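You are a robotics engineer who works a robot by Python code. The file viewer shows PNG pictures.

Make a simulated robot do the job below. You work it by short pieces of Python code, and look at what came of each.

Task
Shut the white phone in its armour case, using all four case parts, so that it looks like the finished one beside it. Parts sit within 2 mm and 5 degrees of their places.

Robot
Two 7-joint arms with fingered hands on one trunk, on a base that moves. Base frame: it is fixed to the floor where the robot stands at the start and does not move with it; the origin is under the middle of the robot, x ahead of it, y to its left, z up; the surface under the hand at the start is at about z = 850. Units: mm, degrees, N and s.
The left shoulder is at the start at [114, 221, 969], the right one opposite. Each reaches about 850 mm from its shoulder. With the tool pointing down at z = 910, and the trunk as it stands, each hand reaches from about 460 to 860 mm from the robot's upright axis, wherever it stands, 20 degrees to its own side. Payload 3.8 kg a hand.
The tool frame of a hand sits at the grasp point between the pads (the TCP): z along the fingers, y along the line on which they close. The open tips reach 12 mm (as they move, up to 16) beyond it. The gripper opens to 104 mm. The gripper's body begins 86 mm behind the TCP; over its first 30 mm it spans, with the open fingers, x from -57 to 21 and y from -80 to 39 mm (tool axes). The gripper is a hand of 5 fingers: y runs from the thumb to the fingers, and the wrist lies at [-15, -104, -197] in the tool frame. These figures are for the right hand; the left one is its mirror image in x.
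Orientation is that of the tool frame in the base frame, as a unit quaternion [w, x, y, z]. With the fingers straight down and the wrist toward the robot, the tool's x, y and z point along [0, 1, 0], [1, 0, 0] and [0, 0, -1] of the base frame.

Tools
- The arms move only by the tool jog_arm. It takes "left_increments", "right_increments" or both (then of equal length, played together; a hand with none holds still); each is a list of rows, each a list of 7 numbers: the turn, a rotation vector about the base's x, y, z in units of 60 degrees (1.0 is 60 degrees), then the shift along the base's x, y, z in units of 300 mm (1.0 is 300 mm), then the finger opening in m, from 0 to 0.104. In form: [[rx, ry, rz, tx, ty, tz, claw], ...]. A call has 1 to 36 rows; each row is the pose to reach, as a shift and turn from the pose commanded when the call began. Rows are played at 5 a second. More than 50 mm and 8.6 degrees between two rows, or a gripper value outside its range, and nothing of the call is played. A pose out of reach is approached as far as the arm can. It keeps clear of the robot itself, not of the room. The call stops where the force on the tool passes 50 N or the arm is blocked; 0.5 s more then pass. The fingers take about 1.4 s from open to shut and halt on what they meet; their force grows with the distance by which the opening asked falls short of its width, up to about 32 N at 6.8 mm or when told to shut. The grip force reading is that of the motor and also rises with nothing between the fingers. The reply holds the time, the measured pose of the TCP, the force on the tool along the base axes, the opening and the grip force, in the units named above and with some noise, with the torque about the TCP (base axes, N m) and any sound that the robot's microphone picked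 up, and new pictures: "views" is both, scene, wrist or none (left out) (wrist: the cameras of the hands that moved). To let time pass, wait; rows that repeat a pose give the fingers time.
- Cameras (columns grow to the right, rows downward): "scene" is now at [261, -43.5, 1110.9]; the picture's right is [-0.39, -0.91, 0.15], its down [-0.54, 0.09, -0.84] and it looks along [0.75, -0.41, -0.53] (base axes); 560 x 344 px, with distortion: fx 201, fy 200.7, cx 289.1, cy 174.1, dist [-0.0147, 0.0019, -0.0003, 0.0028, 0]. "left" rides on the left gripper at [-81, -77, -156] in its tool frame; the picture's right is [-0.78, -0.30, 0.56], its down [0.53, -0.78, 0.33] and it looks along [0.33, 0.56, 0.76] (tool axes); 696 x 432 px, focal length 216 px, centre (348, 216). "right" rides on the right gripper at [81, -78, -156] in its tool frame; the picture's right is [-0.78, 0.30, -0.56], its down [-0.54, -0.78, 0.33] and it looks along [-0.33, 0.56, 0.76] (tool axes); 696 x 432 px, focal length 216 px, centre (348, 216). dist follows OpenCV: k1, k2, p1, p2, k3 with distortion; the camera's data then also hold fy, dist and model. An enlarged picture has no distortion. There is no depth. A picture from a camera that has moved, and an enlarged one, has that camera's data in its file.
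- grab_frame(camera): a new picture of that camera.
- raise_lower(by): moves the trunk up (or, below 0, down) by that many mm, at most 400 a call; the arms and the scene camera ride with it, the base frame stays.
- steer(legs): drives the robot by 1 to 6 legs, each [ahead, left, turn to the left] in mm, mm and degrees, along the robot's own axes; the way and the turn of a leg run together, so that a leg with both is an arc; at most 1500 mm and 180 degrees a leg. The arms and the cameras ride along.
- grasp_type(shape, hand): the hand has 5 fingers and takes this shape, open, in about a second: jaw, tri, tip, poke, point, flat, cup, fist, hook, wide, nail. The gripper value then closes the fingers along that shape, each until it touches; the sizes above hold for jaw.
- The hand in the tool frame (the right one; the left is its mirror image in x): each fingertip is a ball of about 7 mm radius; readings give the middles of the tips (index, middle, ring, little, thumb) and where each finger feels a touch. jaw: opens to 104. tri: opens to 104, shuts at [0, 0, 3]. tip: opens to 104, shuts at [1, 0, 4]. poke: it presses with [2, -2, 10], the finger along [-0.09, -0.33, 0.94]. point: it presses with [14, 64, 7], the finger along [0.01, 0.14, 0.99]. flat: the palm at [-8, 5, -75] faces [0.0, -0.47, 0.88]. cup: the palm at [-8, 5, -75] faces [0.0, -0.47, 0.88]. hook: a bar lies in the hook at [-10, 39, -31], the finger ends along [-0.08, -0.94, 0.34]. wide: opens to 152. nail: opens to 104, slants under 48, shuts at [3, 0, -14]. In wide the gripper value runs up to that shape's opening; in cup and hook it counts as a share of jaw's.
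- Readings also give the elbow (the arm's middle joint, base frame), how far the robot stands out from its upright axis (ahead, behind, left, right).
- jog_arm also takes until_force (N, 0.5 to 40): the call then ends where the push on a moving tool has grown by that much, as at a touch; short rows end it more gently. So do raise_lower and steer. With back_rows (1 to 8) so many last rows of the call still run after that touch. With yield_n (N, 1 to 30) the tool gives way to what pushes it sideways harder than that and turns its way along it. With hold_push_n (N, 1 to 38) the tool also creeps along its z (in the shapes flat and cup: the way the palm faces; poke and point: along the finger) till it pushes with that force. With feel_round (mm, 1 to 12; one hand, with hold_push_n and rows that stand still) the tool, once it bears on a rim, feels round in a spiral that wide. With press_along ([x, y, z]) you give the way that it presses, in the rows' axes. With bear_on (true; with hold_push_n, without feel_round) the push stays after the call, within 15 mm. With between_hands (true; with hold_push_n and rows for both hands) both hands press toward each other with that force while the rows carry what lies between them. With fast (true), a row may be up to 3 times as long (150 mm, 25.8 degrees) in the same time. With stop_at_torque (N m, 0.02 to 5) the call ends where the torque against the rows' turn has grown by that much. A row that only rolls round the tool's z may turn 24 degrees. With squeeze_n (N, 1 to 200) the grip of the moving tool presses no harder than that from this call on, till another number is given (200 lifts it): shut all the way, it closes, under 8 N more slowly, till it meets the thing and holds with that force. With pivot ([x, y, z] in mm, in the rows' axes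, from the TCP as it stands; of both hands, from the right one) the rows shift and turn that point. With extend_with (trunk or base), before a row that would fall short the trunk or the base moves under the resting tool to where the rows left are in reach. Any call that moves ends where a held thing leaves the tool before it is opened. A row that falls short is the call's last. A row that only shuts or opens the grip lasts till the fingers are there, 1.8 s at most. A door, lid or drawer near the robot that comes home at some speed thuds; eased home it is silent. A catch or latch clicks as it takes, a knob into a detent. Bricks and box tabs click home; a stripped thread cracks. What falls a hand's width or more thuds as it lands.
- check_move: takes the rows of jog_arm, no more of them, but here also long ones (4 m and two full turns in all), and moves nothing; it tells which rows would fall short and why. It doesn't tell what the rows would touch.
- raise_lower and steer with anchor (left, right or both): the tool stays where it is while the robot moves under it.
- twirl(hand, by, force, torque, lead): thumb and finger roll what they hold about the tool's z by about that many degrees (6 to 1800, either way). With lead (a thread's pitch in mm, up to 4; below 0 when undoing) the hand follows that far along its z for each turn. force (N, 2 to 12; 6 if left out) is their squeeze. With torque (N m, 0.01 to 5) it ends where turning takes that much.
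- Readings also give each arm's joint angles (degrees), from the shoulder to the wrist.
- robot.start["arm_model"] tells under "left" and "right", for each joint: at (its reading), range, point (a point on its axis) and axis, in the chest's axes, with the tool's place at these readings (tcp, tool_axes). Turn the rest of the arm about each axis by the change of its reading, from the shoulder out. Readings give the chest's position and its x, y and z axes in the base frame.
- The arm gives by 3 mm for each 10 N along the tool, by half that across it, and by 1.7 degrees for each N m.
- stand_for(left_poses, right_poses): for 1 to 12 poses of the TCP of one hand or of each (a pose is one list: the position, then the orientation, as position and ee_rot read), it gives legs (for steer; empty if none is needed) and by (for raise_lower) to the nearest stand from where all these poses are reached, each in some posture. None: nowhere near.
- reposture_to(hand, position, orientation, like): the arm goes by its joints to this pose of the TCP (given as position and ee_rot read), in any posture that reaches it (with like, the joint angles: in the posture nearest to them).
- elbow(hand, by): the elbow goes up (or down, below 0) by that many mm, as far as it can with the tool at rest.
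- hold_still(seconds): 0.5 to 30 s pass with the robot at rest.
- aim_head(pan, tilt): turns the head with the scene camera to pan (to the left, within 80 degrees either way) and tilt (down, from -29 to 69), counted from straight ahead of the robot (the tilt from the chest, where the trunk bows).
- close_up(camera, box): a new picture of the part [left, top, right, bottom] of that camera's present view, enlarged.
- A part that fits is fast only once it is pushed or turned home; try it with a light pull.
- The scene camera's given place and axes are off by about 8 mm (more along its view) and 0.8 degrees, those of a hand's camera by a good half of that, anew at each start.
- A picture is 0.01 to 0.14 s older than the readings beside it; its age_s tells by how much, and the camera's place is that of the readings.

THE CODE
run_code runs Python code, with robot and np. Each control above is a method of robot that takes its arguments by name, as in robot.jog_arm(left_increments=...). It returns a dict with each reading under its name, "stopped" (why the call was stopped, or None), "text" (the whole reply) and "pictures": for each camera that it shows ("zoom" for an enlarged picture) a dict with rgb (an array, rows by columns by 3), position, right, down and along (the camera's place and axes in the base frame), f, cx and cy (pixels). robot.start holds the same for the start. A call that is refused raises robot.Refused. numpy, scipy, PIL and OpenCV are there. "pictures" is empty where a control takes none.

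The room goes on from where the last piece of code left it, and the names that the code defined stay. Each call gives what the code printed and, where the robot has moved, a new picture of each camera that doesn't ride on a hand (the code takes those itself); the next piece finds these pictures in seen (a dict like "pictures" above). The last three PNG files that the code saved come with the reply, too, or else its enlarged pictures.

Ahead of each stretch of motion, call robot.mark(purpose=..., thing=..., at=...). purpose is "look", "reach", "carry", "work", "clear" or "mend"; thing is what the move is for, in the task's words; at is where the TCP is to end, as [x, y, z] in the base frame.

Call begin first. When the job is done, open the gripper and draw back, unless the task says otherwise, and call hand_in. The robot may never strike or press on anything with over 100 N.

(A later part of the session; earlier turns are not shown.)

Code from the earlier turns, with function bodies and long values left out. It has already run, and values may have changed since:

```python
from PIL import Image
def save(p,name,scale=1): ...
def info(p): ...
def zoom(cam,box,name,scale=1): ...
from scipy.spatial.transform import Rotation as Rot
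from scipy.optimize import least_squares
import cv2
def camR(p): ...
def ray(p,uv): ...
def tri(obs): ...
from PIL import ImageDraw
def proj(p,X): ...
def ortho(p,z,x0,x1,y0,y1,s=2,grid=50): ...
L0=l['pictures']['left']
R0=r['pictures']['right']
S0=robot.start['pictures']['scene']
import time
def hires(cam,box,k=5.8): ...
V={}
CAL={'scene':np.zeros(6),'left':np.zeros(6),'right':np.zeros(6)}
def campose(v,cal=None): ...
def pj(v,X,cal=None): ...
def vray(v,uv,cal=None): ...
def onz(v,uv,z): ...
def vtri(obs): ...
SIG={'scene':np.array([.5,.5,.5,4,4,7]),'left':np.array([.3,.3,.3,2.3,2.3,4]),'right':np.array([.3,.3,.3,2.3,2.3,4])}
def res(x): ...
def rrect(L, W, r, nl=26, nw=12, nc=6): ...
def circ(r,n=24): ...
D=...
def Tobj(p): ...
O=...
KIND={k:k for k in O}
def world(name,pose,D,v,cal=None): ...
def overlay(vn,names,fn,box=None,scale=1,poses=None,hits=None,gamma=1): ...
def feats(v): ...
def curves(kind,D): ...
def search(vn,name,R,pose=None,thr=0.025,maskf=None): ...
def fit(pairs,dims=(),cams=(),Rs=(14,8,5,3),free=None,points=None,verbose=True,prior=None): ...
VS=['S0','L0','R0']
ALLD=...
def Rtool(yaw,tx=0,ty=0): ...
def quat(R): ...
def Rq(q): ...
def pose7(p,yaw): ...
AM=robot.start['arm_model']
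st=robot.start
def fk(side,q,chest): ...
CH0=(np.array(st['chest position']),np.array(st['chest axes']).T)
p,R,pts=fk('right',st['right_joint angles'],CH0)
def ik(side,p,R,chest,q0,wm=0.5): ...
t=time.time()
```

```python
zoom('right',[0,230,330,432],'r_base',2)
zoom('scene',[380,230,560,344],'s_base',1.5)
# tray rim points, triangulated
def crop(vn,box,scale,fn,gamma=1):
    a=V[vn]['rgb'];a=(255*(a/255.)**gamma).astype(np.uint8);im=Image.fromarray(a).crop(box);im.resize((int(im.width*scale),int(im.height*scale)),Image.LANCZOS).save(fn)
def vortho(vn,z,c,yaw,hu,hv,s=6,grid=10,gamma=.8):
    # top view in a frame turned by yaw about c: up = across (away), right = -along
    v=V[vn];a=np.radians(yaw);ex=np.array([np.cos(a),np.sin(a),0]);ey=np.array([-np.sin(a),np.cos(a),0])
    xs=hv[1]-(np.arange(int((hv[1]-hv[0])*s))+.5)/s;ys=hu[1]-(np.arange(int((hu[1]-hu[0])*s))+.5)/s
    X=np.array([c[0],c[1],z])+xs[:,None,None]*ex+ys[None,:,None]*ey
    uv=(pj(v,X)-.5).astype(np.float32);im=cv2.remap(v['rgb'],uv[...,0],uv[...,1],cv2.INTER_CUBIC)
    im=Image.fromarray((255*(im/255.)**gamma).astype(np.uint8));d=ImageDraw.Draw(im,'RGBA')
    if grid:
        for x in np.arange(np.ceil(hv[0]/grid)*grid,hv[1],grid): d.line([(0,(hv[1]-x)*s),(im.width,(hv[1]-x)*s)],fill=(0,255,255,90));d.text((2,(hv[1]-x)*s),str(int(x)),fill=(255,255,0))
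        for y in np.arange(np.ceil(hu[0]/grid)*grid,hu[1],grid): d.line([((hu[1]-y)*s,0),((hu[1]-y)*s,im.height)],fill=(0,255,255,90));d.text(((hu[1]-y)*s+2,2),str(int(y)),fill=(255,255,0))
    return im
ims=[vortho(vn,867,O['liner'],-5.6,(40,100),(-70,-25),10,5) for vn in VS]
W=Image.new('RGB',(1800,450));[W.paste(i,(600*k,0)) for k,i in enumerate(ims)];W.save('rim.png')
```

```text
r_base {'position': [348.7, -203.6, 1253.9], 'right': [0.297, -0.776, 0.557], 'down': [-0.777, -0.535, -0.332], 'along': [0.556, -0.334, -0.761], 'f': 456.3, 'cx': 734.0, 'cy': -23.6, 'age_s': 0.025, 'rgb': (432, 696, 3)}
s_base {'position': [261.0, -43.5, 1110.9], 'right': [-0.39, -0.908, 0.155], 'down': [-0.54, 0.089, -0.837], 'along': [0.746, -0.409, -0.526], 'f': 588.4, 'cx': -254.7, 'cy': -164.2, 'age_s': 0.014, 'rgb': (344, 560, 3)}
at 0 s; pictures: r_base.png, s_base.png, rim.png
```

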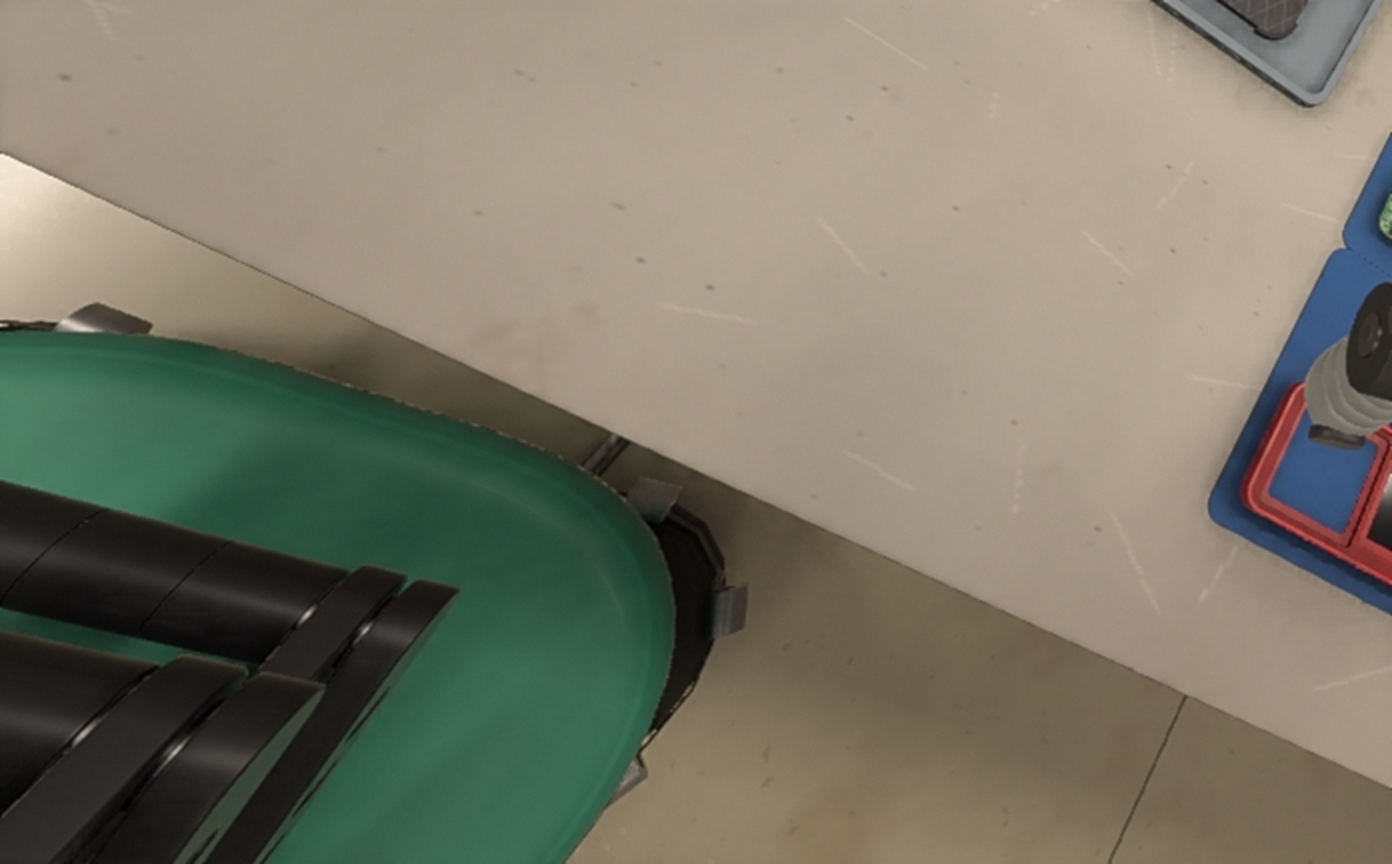

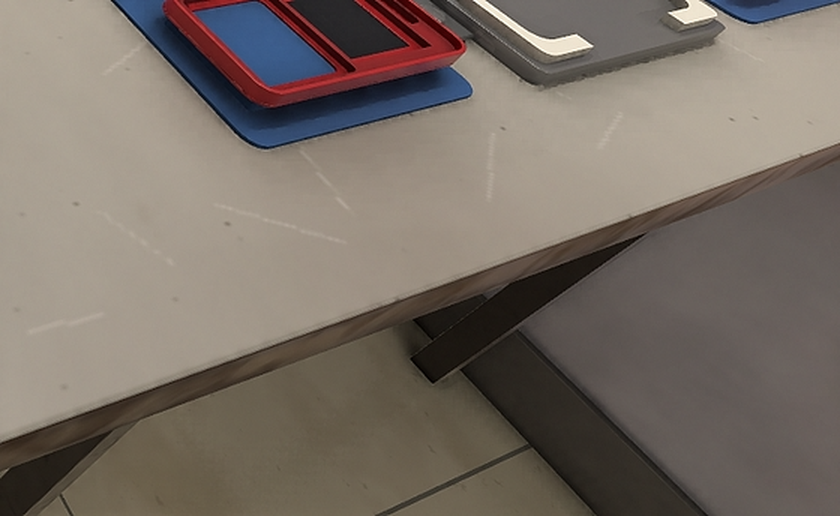

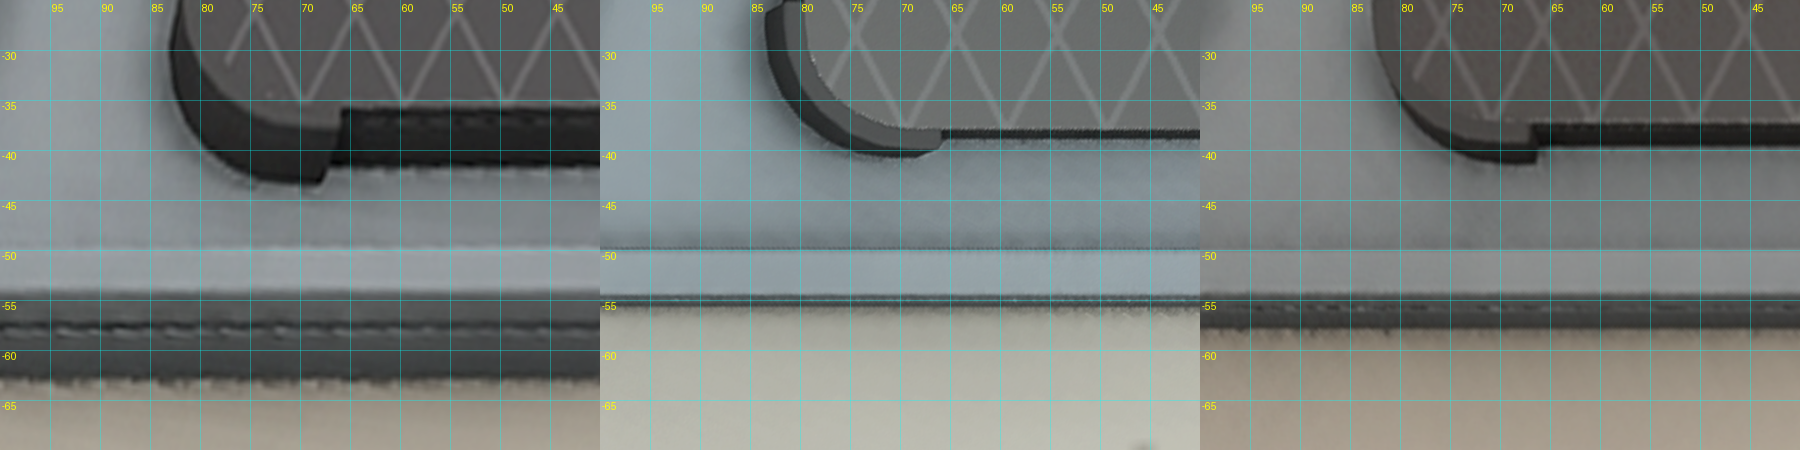

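```python
ortho(R0,860,50,450,-450,150,2).save('o1.png')
print(robot.check_move(right_increments=[[0,0,0,(696-427)/300,(-80+285.5)/300,(875-1098)/300,0.09]])['text'])
print(robot.check_move(right_increments=[[0,0,0,(788-427)/300,(-218+285.5)/300,(880-1098)/300,0.09]])['text'])
print(robot.check_move(right_increments=[[0,0,1.5,(570-427)/300,(-224+285.5)/300,(905-1098)/300,0.09],[0,0,174.4/60,(570-427)/300,(-224+285.5)/300,(875-1098)/300,0.09]])['text'])
```

```text
right hand would fall short: row 1 (row 1: joint 2 at its end (1 is at the shoulder); short by 26.0 mm and 0.0 degrees; another posture of the arm reaches the last pose; with extend_with the robot looks for a place from which the rows are in reach)
right fingertips at the last pose, as now bent (base frame): [[753.0, -73.0, 873.0], [754.0, -90.0, 872.0], [754.0, -107.0, 876.0], [752.0, -122.0, 895.0], [636.0, -79.0, 874.0]]
right hand would fall short: row 1 (row 1: joint 2 at its end (1 is at the shoulder); short by 19.0 mm and 0.0 degrees; another posture of the arm reaches the last pose; with extend_with the robot looks for a place from which the rows are in reach)
right fingertips at the last pose, as now bent (base frame): [[845.0, -211.0, 878.0], [846.0, -228.0, 877.0], [846.0, -245.0, 881.0], [844.0, -260.0, 900.0], [728.0, -217.0, 879.0]]
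right hand would fall short: row 2 (row 2: joint 2, 6 at its end (1 is at the shoulder); short by 6.0 mm and 17.0 degrees; another posture of the arm reaches the last pose; with extend_with the robot looks for a place from which the rows are in reach)
right fingertips at the last pose, as now bent (base frame): [[511.0, -223.0, 873.0], [512.0, -206.0, 872.0], [513.0, -190.0, 876.0], [517.0, -175.0, 895.0], [628.0, -229.0, 874.0]]
at 0 s; pictures: scene, o1.png
```

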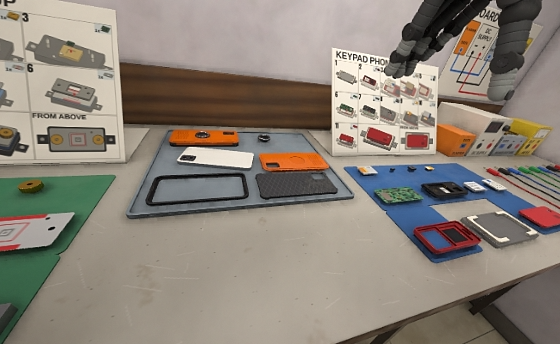

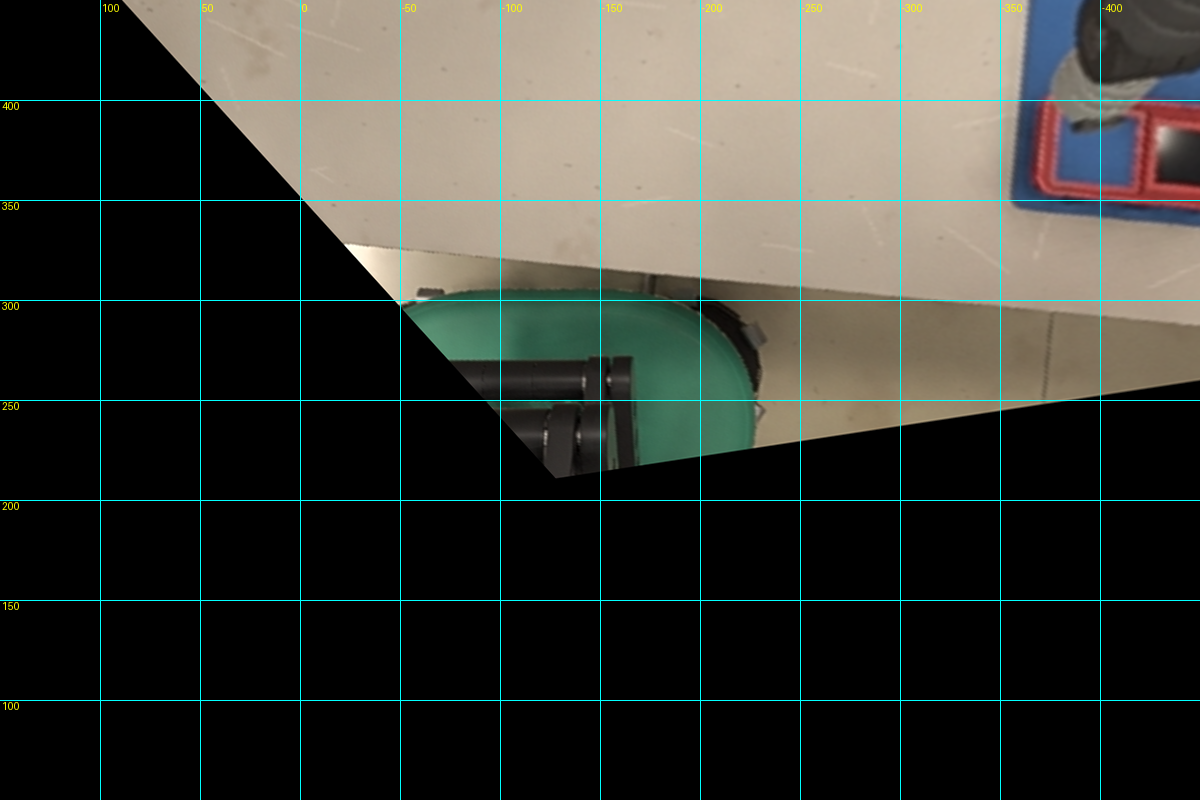

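```python
def chest_at(dx,dy,h):
    Rz=Rot.from_euler('z',h,degrees=True).as_matrix();b=np.array([-2.1,-5,0])
    return (Rz@(CH0[0]-b)+b+[dx,dy,0],Rz@CH0[1])
KEY=[('phone',(696,-91,875),-19.3),('place',(594,-51,880),-5.6),('l45',(574,-235,900),60),('l120',(574,-235,900),120),('liner',(574,-235,875),174.4),('l90',(585,-150,910),80),('place',(594,-51,880),-5.6),('shell',(667,-265,875),-5.6),('ring',(788,-218,885),0)]
t=time.time()
for stand in [(90,0,0),(110,0,0),(100,40,0),(100,0,10),(100,50,10)]:
    ch=chest_at(*stand);out=[]
    q=np.array(st['right_joint angles'],float)
    for n,p,yaw in KEY:
        q,e,m=ik('right',np.array(p,float),Rtool(yaw),ch,q);rg=np.array(AM['right']['range']);j=np.argmin(np.minimum(q-rg[:,0],rg[:,1]-q))+1
        out.append(f"{n}:{m:.0f}(j{j},q2={q[1]:.0f})"+(f' e{e:.0f}' if e>.5 else ''))
    print(stand,out)
print(time.time()-t)
for vn,uv in [('L0',(0,0))]: pass
# poster top corner near the left hand
def tri2(obs):
    A=np.zeros((3,3));b=np.zeros(3)
    for p,uv in obs:
        o,d=ray(p,uv);M=np.eye(3)-np.outer(d,d);A+=M;b+=M@o
    return np.linalg.solve(A,b)
print(tri2([(L0,(310,86)),(S0,(117,8))]), tri2([(R0,(456,107)),(S0,(332,48))]))
```

```text
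(90, 0, 0) ['phone:1(j2,q2=146)', 'place:4(j2,q2=143)', 'l45:26(j4,q2=100)', 'l120:19(j5,q2=119)', 'liner:3(j6,q2=137)', 'l90:30(j2,q2=117)', 'place:4(j2,q2=143)', 'shell:27(j4,q2=114)', 'ring:12(j2,q2=135)']
(110, 0, 0) ['phone:2(j2,q2=145)', 'place:5(j2,q2=142)', 'l45:22(j4,q2=97)', 'l120:19(j5,q2=116)', 'liner:5(j6,q2=134)', 'l90:29(j4,q2=114)', 'place:5(j2,q2=142)', 'shell:22(j4,q2=111)', 'ring:15(j2,q2=132)']
(100, 40, 0) ['phone:8(j2,q2=139)', 'place:12(j2,q2=135)', 'l45:27(j4,q2=94)', 'l120:18(j6,q2=115)', 'liner:3(j6,q2=133)', 'l90:31(j5,q2=111)', 'place:12(j2,q2=135)', 'shell:26(j4,q2=107)', 'ring:17(j2,q2=130)']
(100, 0, 10) ['phone:14(j2,q2=133)', 'place:10(j4,q2=130)', 'l45:19(j4,q2=78)', 'l120:18(j6,q2=102)', 'liner:6(j6,q2=124)', 'l90:24(j4,q2=99)', 'place:10(j4,q2=130)', 'shell:18(j4,q2=89)', 'ring:28(j2,q2=119)']
(100, 50, 10) ['phone:18(j2,q2=129)', 'place:6(j4,q2=121)', 'l45:24(j4,q2=74)', 'l120:13(j6,q2=101)', 'liner:5(j6,q2=124)', 'l90:27(j4,q2=91)', 'place:6(j4,q2=122)', 'shell:21(j4,q2=82)', 'ring:34(j2,q2=113)']
13.34796929359436
[ 851.32781064   76.84996116 1123.16258451] [ 778.86181524 -382.59914032 1128.55067973]
at 0 s; pictures: none, as the robot has not moved
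```

```python
LOG=[]
def show(r,side='right'):
    LOG.append(r)
    print('t',r.get('clock'),'stopped',r['stopped'],'pos',r[side+'_position'],'q',r[side+'_ee_rot'],'F',r[side+'_ft_force'],'T',r[side+'_ft_torque'],'w',r[side+'_grip_width'],'gf',r[side+'_grasp_force'])
    print(' tips',r[side+'_fingertips'],'joints',r[side+'_joint angles'])
    known=('clock','left_','right_','trunk travel','robot x','stands out','chest ','head pan')
    ex=[ln for ln in r['text'].split('\n') if not ln.startswith(known) or 'touch' in ln]
    if ex: print(' ',ex)
robot.mark(purpose='reach',thing='white phone',at=[696,-83,877])
r=robot.steer(legs=[[90,10,7]]);print(r['text']);LOG.append(r)
r=robot.grasp_type(shape='tri',hand='right');show(r)
```

```text
clock: 2.1
left_position: [631.2, 180.2, 1125.5]
left_ee_rot: [0.001, 0.669, 0.743, 0.0]
left_ft_force: [0.3, 1.0, 1.1]
left_ft_torque: [-0.06, 0.0, -0.04]
left_grip_width: 103.9
left_grasp_force: 0.0
left_shape: jaw
left_fingertips: [[-6.1, 58.0, 3.1], [11.5, 59.4, 4.5], [27.3, 60.2, 0.9], [43.6, 57.1, -18.7], [-0.1, -58.1, 2.2]]
left_joint angles: [133.4, 27.1, -55.0, 83.7, 71.7, -115.2, 48.3]
left_elbow: [408.1, 378.9, 1085.2]
right_position: [537.1, -228.2, 1099.5]
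right_ee_rot: [0.001, 0.67, 0.743, -0.002]
right_ft_force: [0.0, 0.9, 0.5]
right_ft_torque: [-0.01, 0.03, -0.02]
right_grip_width: 103.6
right_grasp_force: 0.1
right_shape: jaw
right_fingertips: [[5.7, 58.2, 2.5], [-10.9, 59.1, 4.1], [-28.5, 58.7, 0.6], [-43.4, 56.8, -18.7], [-0.8, -59.3, 1.5]]
right_joint angles: [35.4, 117.6, 35.6, 112.5, 117.0, -88.8, 36.0]
right_elbow: [234.1, -447.5, 1119.9]
trunk travel left (down, up): [-75.0, 381.0]
robot x, y, heading: [85.4, 7.7, 5.9]
stands out: [638.0, 371.0, 415.0, 547.0]
chest position: [162.1, 19.9, 984.0]
chest axes: [[0.9248, 0.0939, -0.3688], [-0.1021, 0.9948, -0.0029], [0.3666, 0.0403, 0.9295]]
head pan, tilt: [-24.8, 12.3]
t 3.0 stopped None pos [537.7, -230.1, 1098.3] q [0.0, 0.67, 0.742, 0.0] F [0.1, 0.2, -0.6] T [-0.01, 0.02, 0.02] w 101.8 gf 0.1
 tips [[8.6, 57.6, 3.5], [-8.8, 58.5, 3.6], [-25.0, -8.0, -50.1], [-37.3, -9.0, -54.4], [-0.8, -59.3, 1.5]] joints [35.4, 117.7, 35.7, 112.5, 117.0, -88.8, 36.1]
at 3 s; pictures: scene
```

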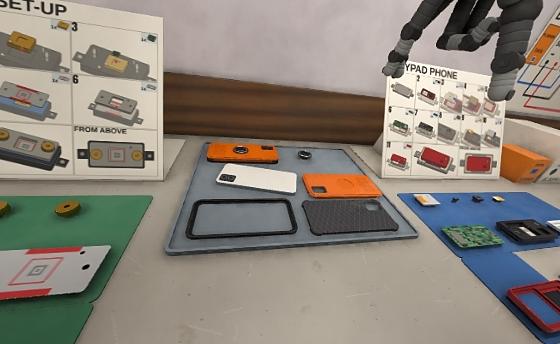

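```python
from functools import lru_cache
@lru_cache(maxsize=4096)
def rrect(L,W,r,nl=26,nw=12,nc=6):
    tl=(np.arange(nl)+.5)/nl*2-1;tw=(np.arange(nw)+.5)/nw*2-1;a=(np.arange(nc)+.5)/nc*np.pi/2
    P=[];N=[];T=[]
    for s in(1,-1):
        P.append(np.c_[tl*(L/2-r),np.full(nl,s*W/2)]);N.append(np.tile([0.,s],(nl,1)));T+=[0]*nl
        P.append(np.c_[np.full(nw,s*L/2),tw*(W/2-r)]);N.append(np.tile([s,0.],(nw,1)));T+=[1]*nw
        for s2 in(1,-1):
            n=np.c_[s*np.cos(a),s2*np.sin(a)];P.append(np.array([s*(L/2-r),s2*(W/2-r)])+r*n);N.append(n);T+=[2]*nc
    return np.vstack(P),np.vstack(N),np.array(T)
def camR(p):
    if '_R' not in p:
        M=np.array([p['right'],p['down'],p['along']],float).T;u,s,vt=np.linalg.svd(M);p['_R']=u@vt
    return p['_R']
def boxfor(cam,pts,pad=6):
    p=robot.grab_frame(camera=cam)['pictures'][cam];uv=proj(p,np.array(pts,float));H,W=p['rgb'].shape[:2]
    return [max(0,uv[:,0].min()-pad),max(0,uv[:,1].min()-pad),min(W,uv[:,0].max()+pad),min(H,uv[:,1].max()+pad)],p
def corners(n,m=4):
    t,R=Tobj(O[n]);L,W=(40,40) if n=='ring' else (166,82)
    return [t+R@np.array([a*(L/2+m),b*(W/2+m),z]) for a in(1,-1) for b in(1,-1) for z in(0,-10)]
def newview(name,cam,pts,k=5.8,pad=6,box=None):
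    b,p=boxfor(cam,pts,pad);v=hires(cam,box or b,k);v['mount']=cam;v['cam']=name;v['raw']=p
    CAL[name]=CAL[cam].copy();SIG[name]=np.array([1,1,1,6,6,6.]);v['read']=LOG[-1];V[name]=v;print(name,np.round(b),v['rgb'].shape);return v
allp=sum([corners(n) for n in O],[])
newview('S1','scene',allp);newview('R1','right',allp);newview('L1','left',corners('frame')+corners('phone')+corners('fin'))
for vn in ['S1','R1','L1']: overlay(vn,list(O),'ov_'+vn+'.png')
```

```text
S1 [171. 136. 404. 250.] (787, 1462, 3)
R1 [103.  84. 362. 322.] (1461, 1701, 3)
L1 [450.  85. 696. 311.] (1413, 1534, 3)
at 3 s; pictures: ov_S1.png, ov_R1.png, ov_L1.png
```

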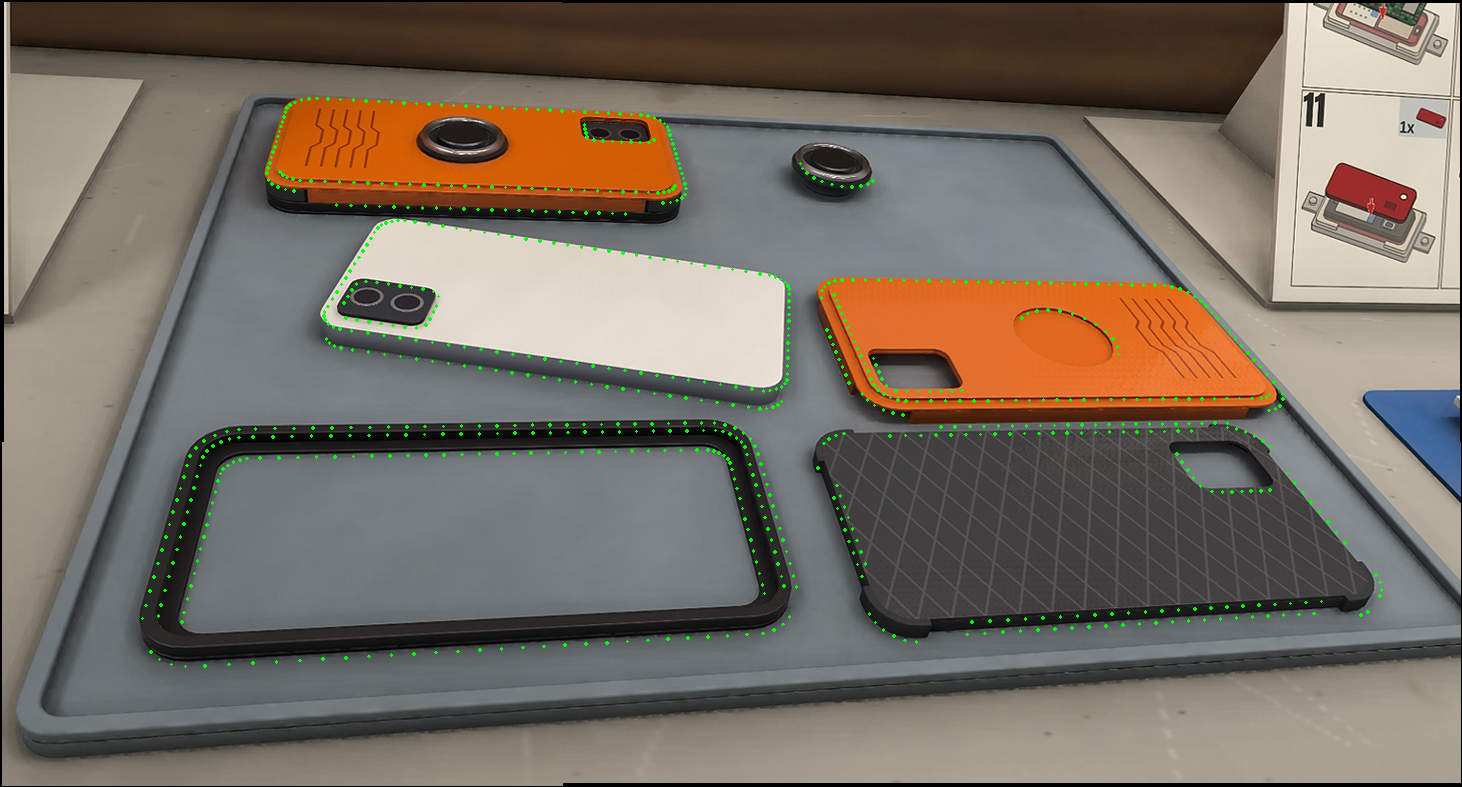

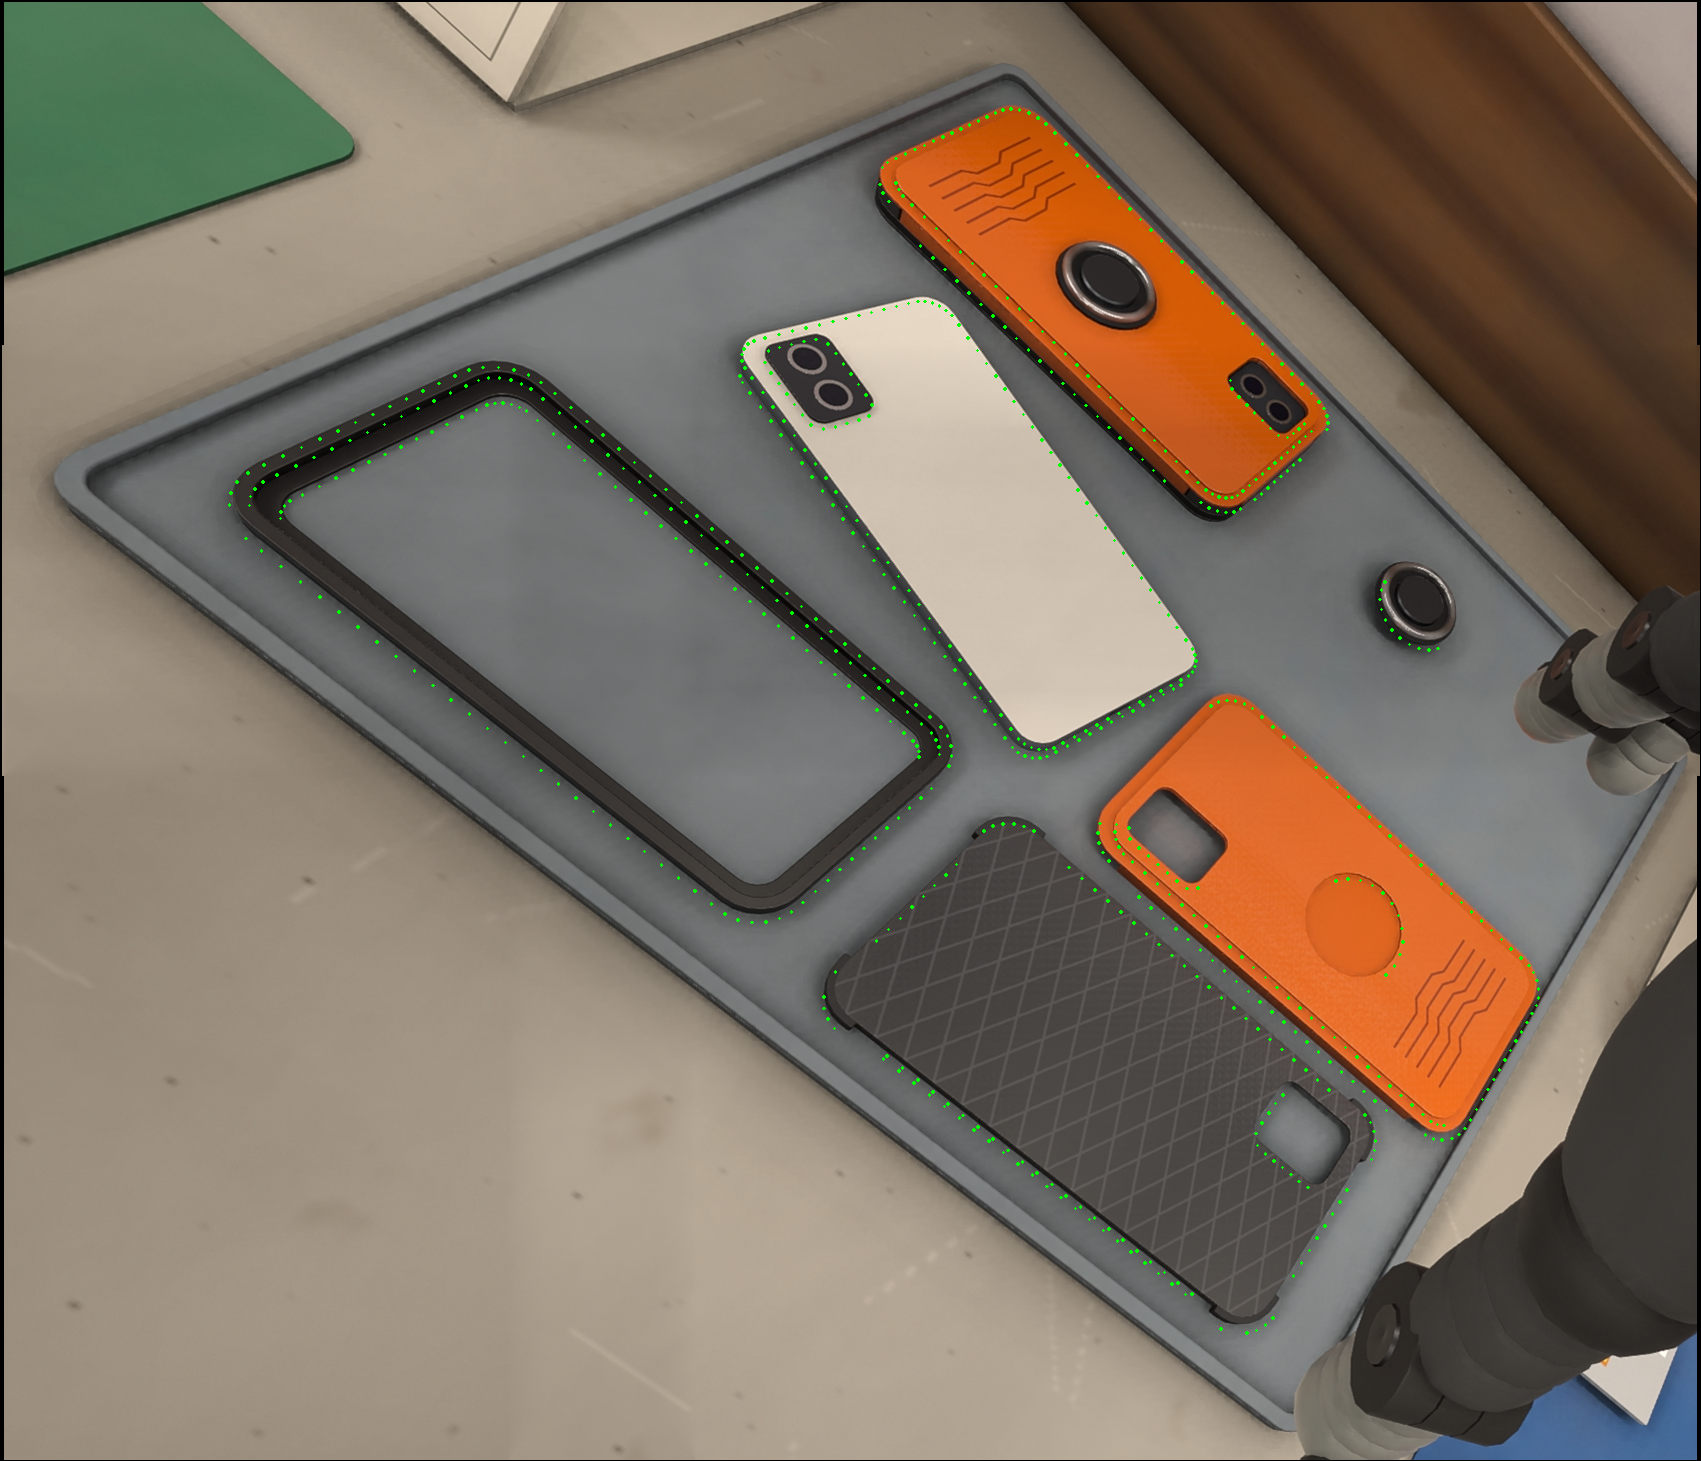

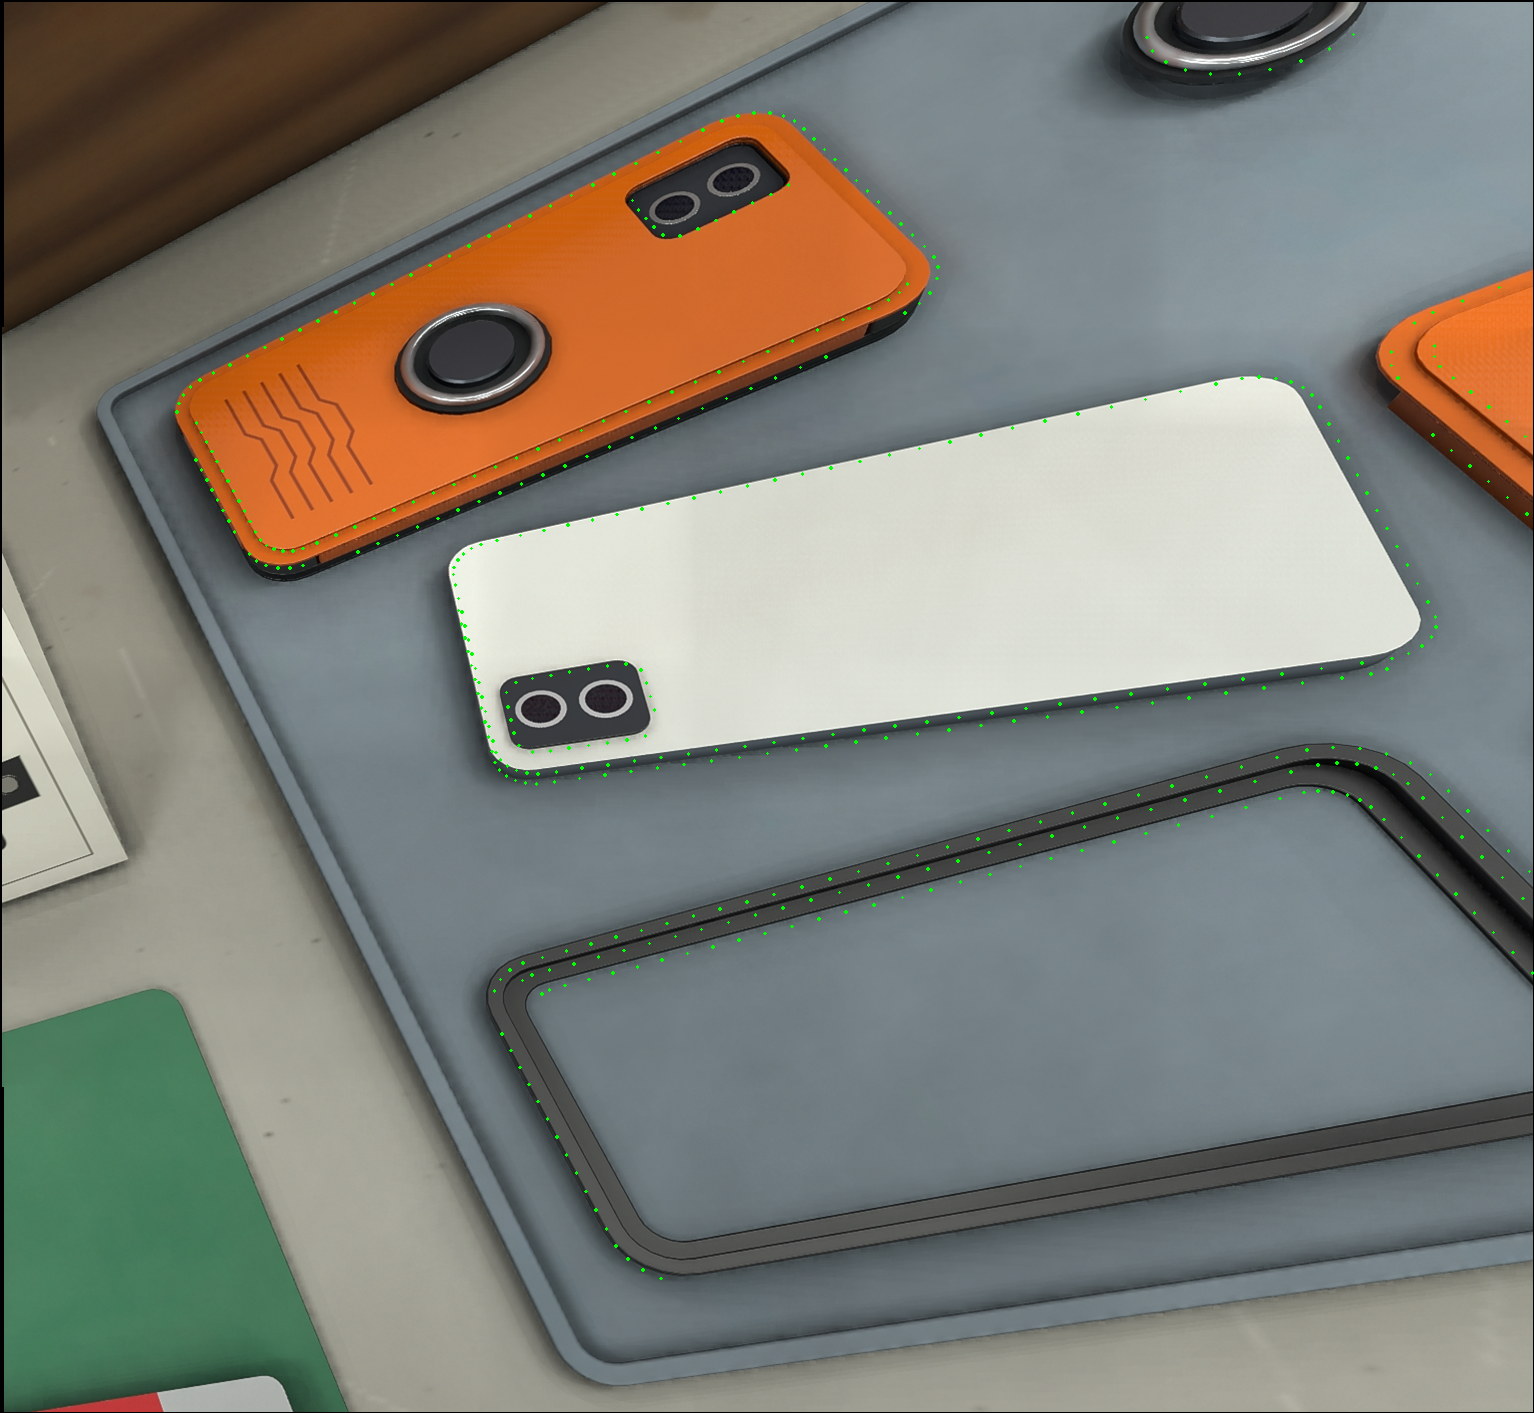

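```python
_curves0=curves
def curves(kind,D):
    if kind!='tray': return _curves0(kind,D)
    d=D;C=[]
    def add(name,pn,z,mode,ft,pol,inner=False):
        P,N,T=pn;C.append(((name,ft,pol),np.c_[P,np.full(len(P),z)],-N if inner else N,mode,T!=2))
    add('on',rrect(d['tL'],d['tW'],10,50,40,2),0,'near','lum',-1)
    add('of',rrect(d['tL'],d['tW'],10,50,40,2),0,'far','org',1)
    add('in',rrect(d['tiL'],d['tiW'],6,50,40,2),0,'near','lum',-1,inner=True)
    return C
KIND['tray']='tray'
PARTS=['phone','frame','liner','shell','fin']
def locate(vn,names,Rs=(16,9,5,3),**k):
    fit([(vn,n) for n in names],cams=[vn],free={n:[] for n in names},Rs=Rs,**k)
t=time.time()
locate('S1',PARTS);locate('R1',PARTS);locate('L1',['phone','frame','fin'])
print(time.time()-t)
for vn,uv in [('R1',(55,480)),('R1',(1005,62)),('S1',(1055,135)),('R0',(1315,1278))]: print(onz(V[vn],uv,867).round(1))
```

```text
fin [805.06 -61.2  877.28 174.35] {'S1': (144, 0.25)}
frame [594.53 -40.53 868.93  -5.62] {'S1': (226, 0.24)}
liner [ 570.41 -223.91  869.22  174.4 ] {'S1': (123, 0.25)}
phone [695.96 -80.41 871.81 -19.34] {'S1': (158, 0.24)}
shell [ 656.51 -255.36  871.89   -5.65] {'S1': (164, 0.25)}
S1 [-0.55 -1.01  0.05 -0.95 -2.28  9.48]
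fin [805.06 -61.2  877.28 174.35] {'R1': (149, 0.25)}
frame [594.53 -40.53 868.93  -5.62] {'R1': (202, 0.01)}
liner [ 570.41 -223.91  869.22  174.4 ] {'R1': (116, 0.25)}
phone [695.96 -80.41 871.81 -19.34] {'R1': (171, 0.01)}
shell [ 656.51 -255.36  871.89   -5.65] {'R1': (138, 0.24)}
R1 [-0.01  0.08 -0.01  0.12  2.82 -6.87]
fin [805.06 -61.2  877.28 174.35] {'L1': (150, 0.49)}
frame [594.53 -40.53 868.93  -5.62] {'L1': (142, 0.25)}
phone [695.96 -80.41 871.81 -19.34] {'L1': (156, 0.24)}
L1 [-0.24 -0.23  0.03  1.38  1.77 -2.86]
3.974555730819702
[545.9  63.7 867. ]
[870.9  35.1 867. ]
[ 834.2 -363.4  867. ]
[ 507.2 -328.9  867. ]
at 3 s; pictures: none, as the robot has not moved
```

```python
O['tray']=np.array([690.,-148,867,-5.6]);D.update(tL=401.,tW=336.,tiL=392.,tiW=327.)
V6=['S0','L0','R0','S1','R1','L1']
fit([(v,'tray') for v in V6],['tL','tW','tiL','tiW'],Rs=(14,8,5,3))
t=time.time()
fit([(v,n) for v in V6 for n in PARTS+['tray'] if not(v=='L1' and n=='liner')],ALLD+['tL','tW','tiL','tiW'],cams=['scene','left','right','S1','R1','L1'],Rs=(3,))
print(time.time()-t)
ims=[]
for vn in ['S1','R1','L0','R0']:
    for n,c in [('ring',O['ring'][:3]),('fin',Tobj(O['fin'])[0]+Tobj(O['fin'])[1]@[D['ru'],0,2])]:
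        q=pj(V[vn],c);h=85 if vn=='L0' else 60
        a=(255*(V[vn]['rgb']/255.)**.65).astype(np.uint8)
        ims.append(Image.fromarray(a).crop((int(q[0]-h),int(q[1]-h),int(q[0]+h),int(q[1]+h))).resize((480,480),Image.LANCZOS))
W=Image.new('RGB',(1920,960));[W.paste(i,(480*(k//2),480*(k%2))) for k,i in enumerate(ims)];W.save('rings.png')
```

```text
tray [ 690.23 -148.42  867.24   -5.62] {'S0': (275, 0.23), 'L0': (231, 0.21), 'R0': (300, 0.23), 'S1': (275, 0.23), 'R1': (272, 0.24), 'L1': (66, 0.26)}
{'tL': 401.64, 'tW': 332.83, 'tiL': 392.45, 'tiW': 323.53}
fin [805.66 -61.21 876.8  174.36] {'S0': (140, 0.22), 'L0': (141, 0.2), 'R0': (149, 0.25), 'S1': (144, 0.24), 'R1': (149, 0.29), 'L1': (150, 0.36)}
frame [595.16 -40.53 868.31  -5.61] {'S0': (224, 0.18), 'L0': (203, 0.1), 'R0': (200, 0.21), 'S1': (226, 0.2), 'R1': (202, 0.11), 'L1': (142, 0.22)}
liner [ 571.   -223.94  868.66  174.38] {'S0': (121, 0.2), 'L0': (70, 0.13), 'R0': (116, 0.24), 'S1': (123, 0.19), 'R1': (116, 0.24)}
phone [696.58 -80.39 871.28 -19.33] {'S0': (160, 0.19), 'L0': (155, 0.05), 'R0': (171, 0.21), 'S1': (158, 0.18), 'R1': (171, 0.12), 'L1': (156, 0.16)}
shell [ 657.14 -255.35  871.29   -5.65] {'S0': (160, 0.25), 'L0': (136, 0.23), 'R0': (154, 0.23), 'S1': (164, 0.24), 'R1': (138, 0.19), 'L1': (22, 0.41)}
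tray [ 690.89 -148.44  866.67   -5.62] {'S0': (275, 0.13), 'L0': (231, 0.12), 'R0': (300, 0.11), 'S1': (273, 0.18), 'R1': (272, 0.09), 'L1': (66, 0.03)}
{'pL': 156.77, 'pW': 72.55, 'pr': 9.06, 'pt': 7.82, 'fL': 165.02, 'fW': 80.68, 'fr': 13.03, 'fh': 4.72, 'fiL': 158.1, 'fiW': 73.47, 'flL': 149.21, 'flW': 65.67, 'nL': 161.08, 'nW': 76.84, 'nh': 5.2, 'nbL': 164.45, 'nbW': 80.11, 'sL': 165.04, 'sW': 80.5, 'sr': 12.87, 'sh': 8.03, 's2L': 156.59, 's2W': 72.12, 's2h': 1.22, 'ru': -7.7, 'rr': 19.16, 'tL': 401.73, 'tW': 332.97, 'tiL': 392.54, 'tiW': 323.67}
scene [-0.53 -1.03  0.02 -2.68 -2.78 11.37]
left [-0.26 -0.18  0.14  1.39 -0.37  0.51]
right [-0.04  0.1  -0.03 -0.77  0.   -4.67]
S1 [-0.54 -1.02  0.06 -1.15 -2.08 10.2 ]
R1 [-0.    0.13 -0.01 -0.26  2.57 -6.35]
L1 [-0.23 -0.2   0.04  1.38  1.39 -1.94]
19.501445531845093
at 3 s; pictures: rings.png
```

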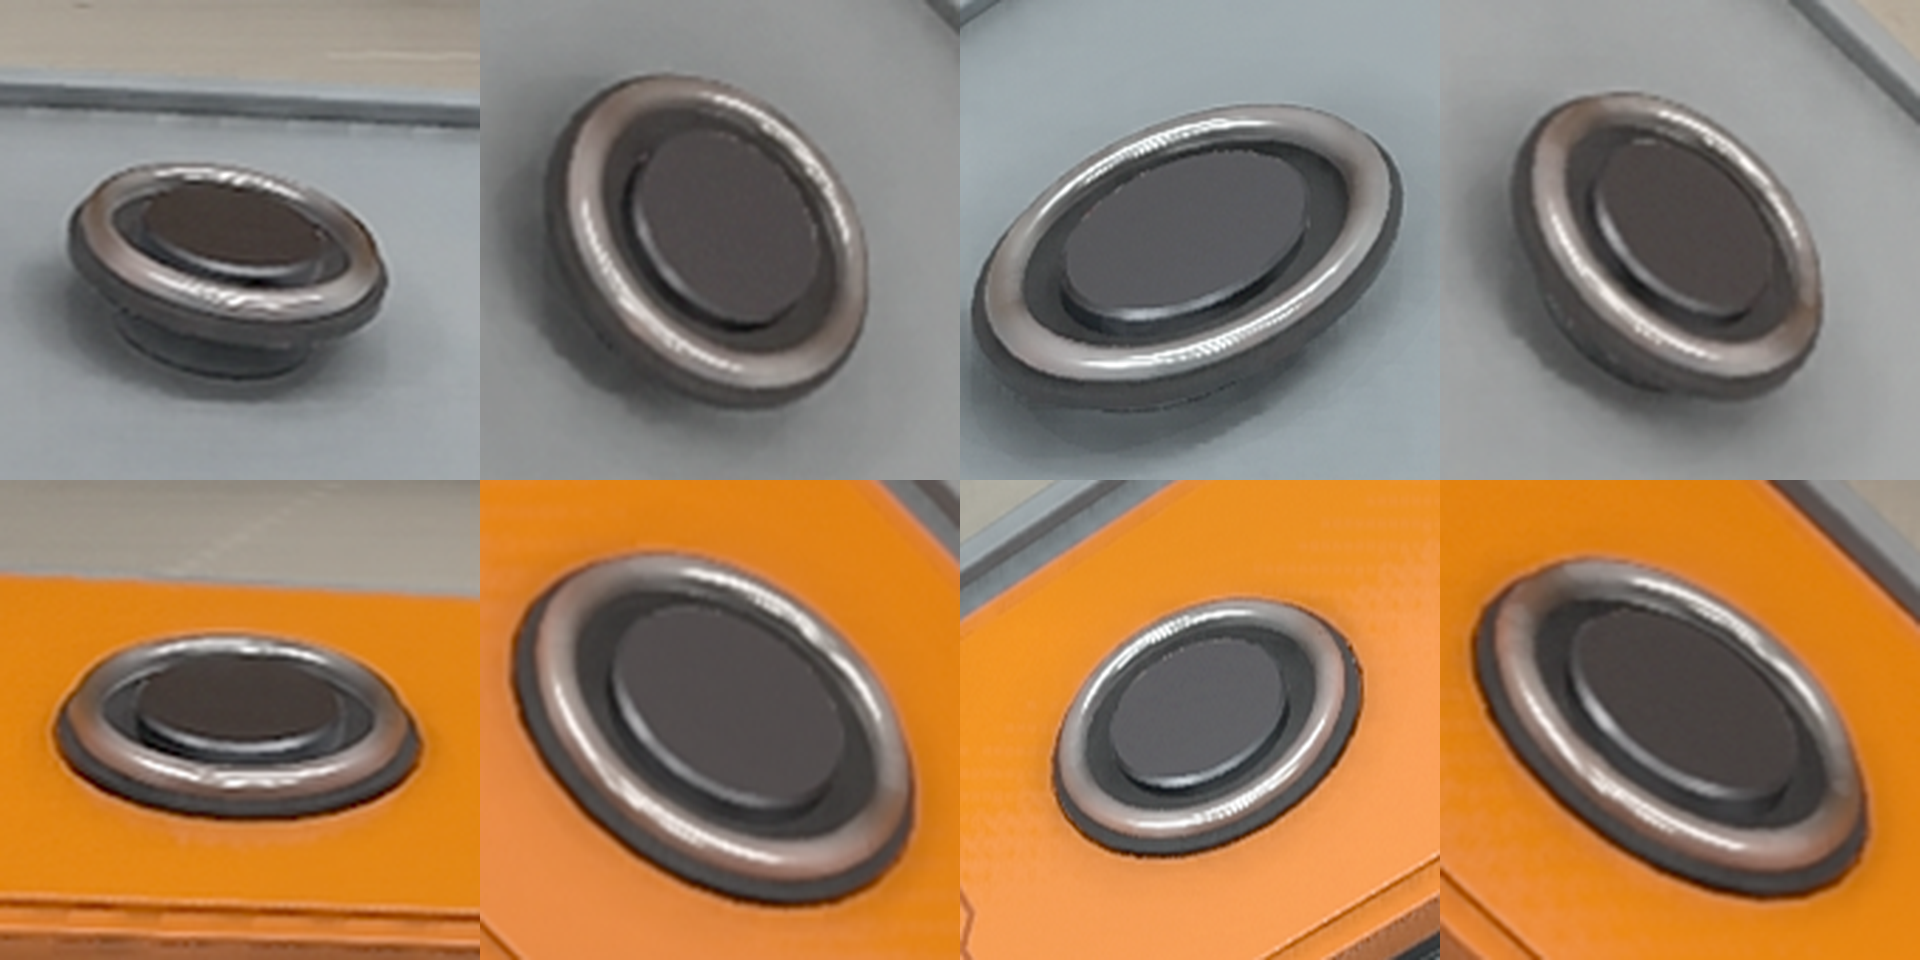

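```python
from scipy.spatial.transform import Slerp
from scipy.interpolate import PchipInterpolator
CMD={'right':[np.array([537.4,-229.1,1098.9]),Rtool(5.85),103.9]}
def yawof(R): return float(np.degrees(np.arctan2(R[1,1],R[0,1])))
def mkrows(poses,side='right'):
    p0,R0,_=CMD[side];rows=[]
    for p,R,w in poses:
        rv=np.degrees(Rot.from_matrix(R@R0.T).as_rotvec())
        rows.append([float(a) for a in np.r_[rv/60,(np.array(p)-p0)/300,w/1000]])
    return rows
def bez(P,t):
    P=[np.array(p,float) for p in P]
    while len(P)>1: P=[a+(b-a)*t for a,b in zip(P[:-1],P[1:])]
    return P[0]
def path(ctrl,R1,w1,n,side='right',rspan=(0,1),wspan=(0,1),ease=True,Rfun=None):
    p0,R0,w0=CMD[side];P=[p0]+list(ctrl);ts=np.linspace(0,1,200);X=np.array([bez(P,t) for t in ts])
    s=np.r_[0,np.cumsum(np.linalg.norm(np.diff(X,axis=0),axis=1))+1e-9*np.arange(1,200)];s/=s[-1]
    sl=Slerp([0,1],Rot.from_matrix([R0,R1]));out=[]
    for k in range(1,n+1):
        u=k/n;e=(.35*u+.65*u*u*(3-2*u)) if ease else u
        p=np.array([np.interp(e,s,X[:,i]) for i in range(3)])
        a=float(np.clip((e-rspan[0])/(rspan[1]-rspan[0]),0,1));b=float(np.clip((e-wspan[0])/(wspan[1]-wspan[0]),0,1))
        out.append((p,sl(a).as_matrix() if Rfun is None else Rfun(a),w0+(w1-w0)*b))
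    return out
def play(poses,side='right',check=True,**kw):
    rows=mkrows(poses,side)
    if check:
        c=robot.check_move(**{side+'_increments':rows})['text']
        if 'short' in c: print('CHECK',c);return None
    r=robot.jog_arm(**{side+'_increments':rows},**kw);show(r,side)
    if r['stopped'] is None: CMD[side]=[np.array(poses[-1][0],float),poses[-1][1],poses[-1][2]]
    else: print('!! stopped; CMD from reading');CMD[side]=[np.array(r[side+'_position'],float),poses[-1][1],poses[-1][2]]
    return r
OFF=np.array([2.4,.9,-.7])   # reading = vision + OFF
tgt=np.array([*O['phone'][:2],896.])+OFF
r=play(path([tgt+[-20,-20,90],tgt],Rtool(-19.33),86,11,rspan=(0,.9),wspan=(0,.8)))
```

```text
t 5.7 stopped None pos [697.3, -78.9, 896.8] q [0.0, 0.817, 0.577, -0.001] F [0.1, 0.4, 0.6] T [0.02, 0.01, -0.01] w 85.7 gf 0.2
 tips [[9.7, 50.2, 3.6], [-9.1, 50.6, 3.2], [-25.1, -6.9, -54.7], [-36.6, -8.1, -61.5], [-0.4, -51.4, 2.9]] joints [-24.3, 142.3, 59.4, 106.7, 84.7, -78.3, 89.3]
  ["right joints allow a turn about the tool's z of: [20.0, -140.0]"]
at 6 s; pictures: scene
```

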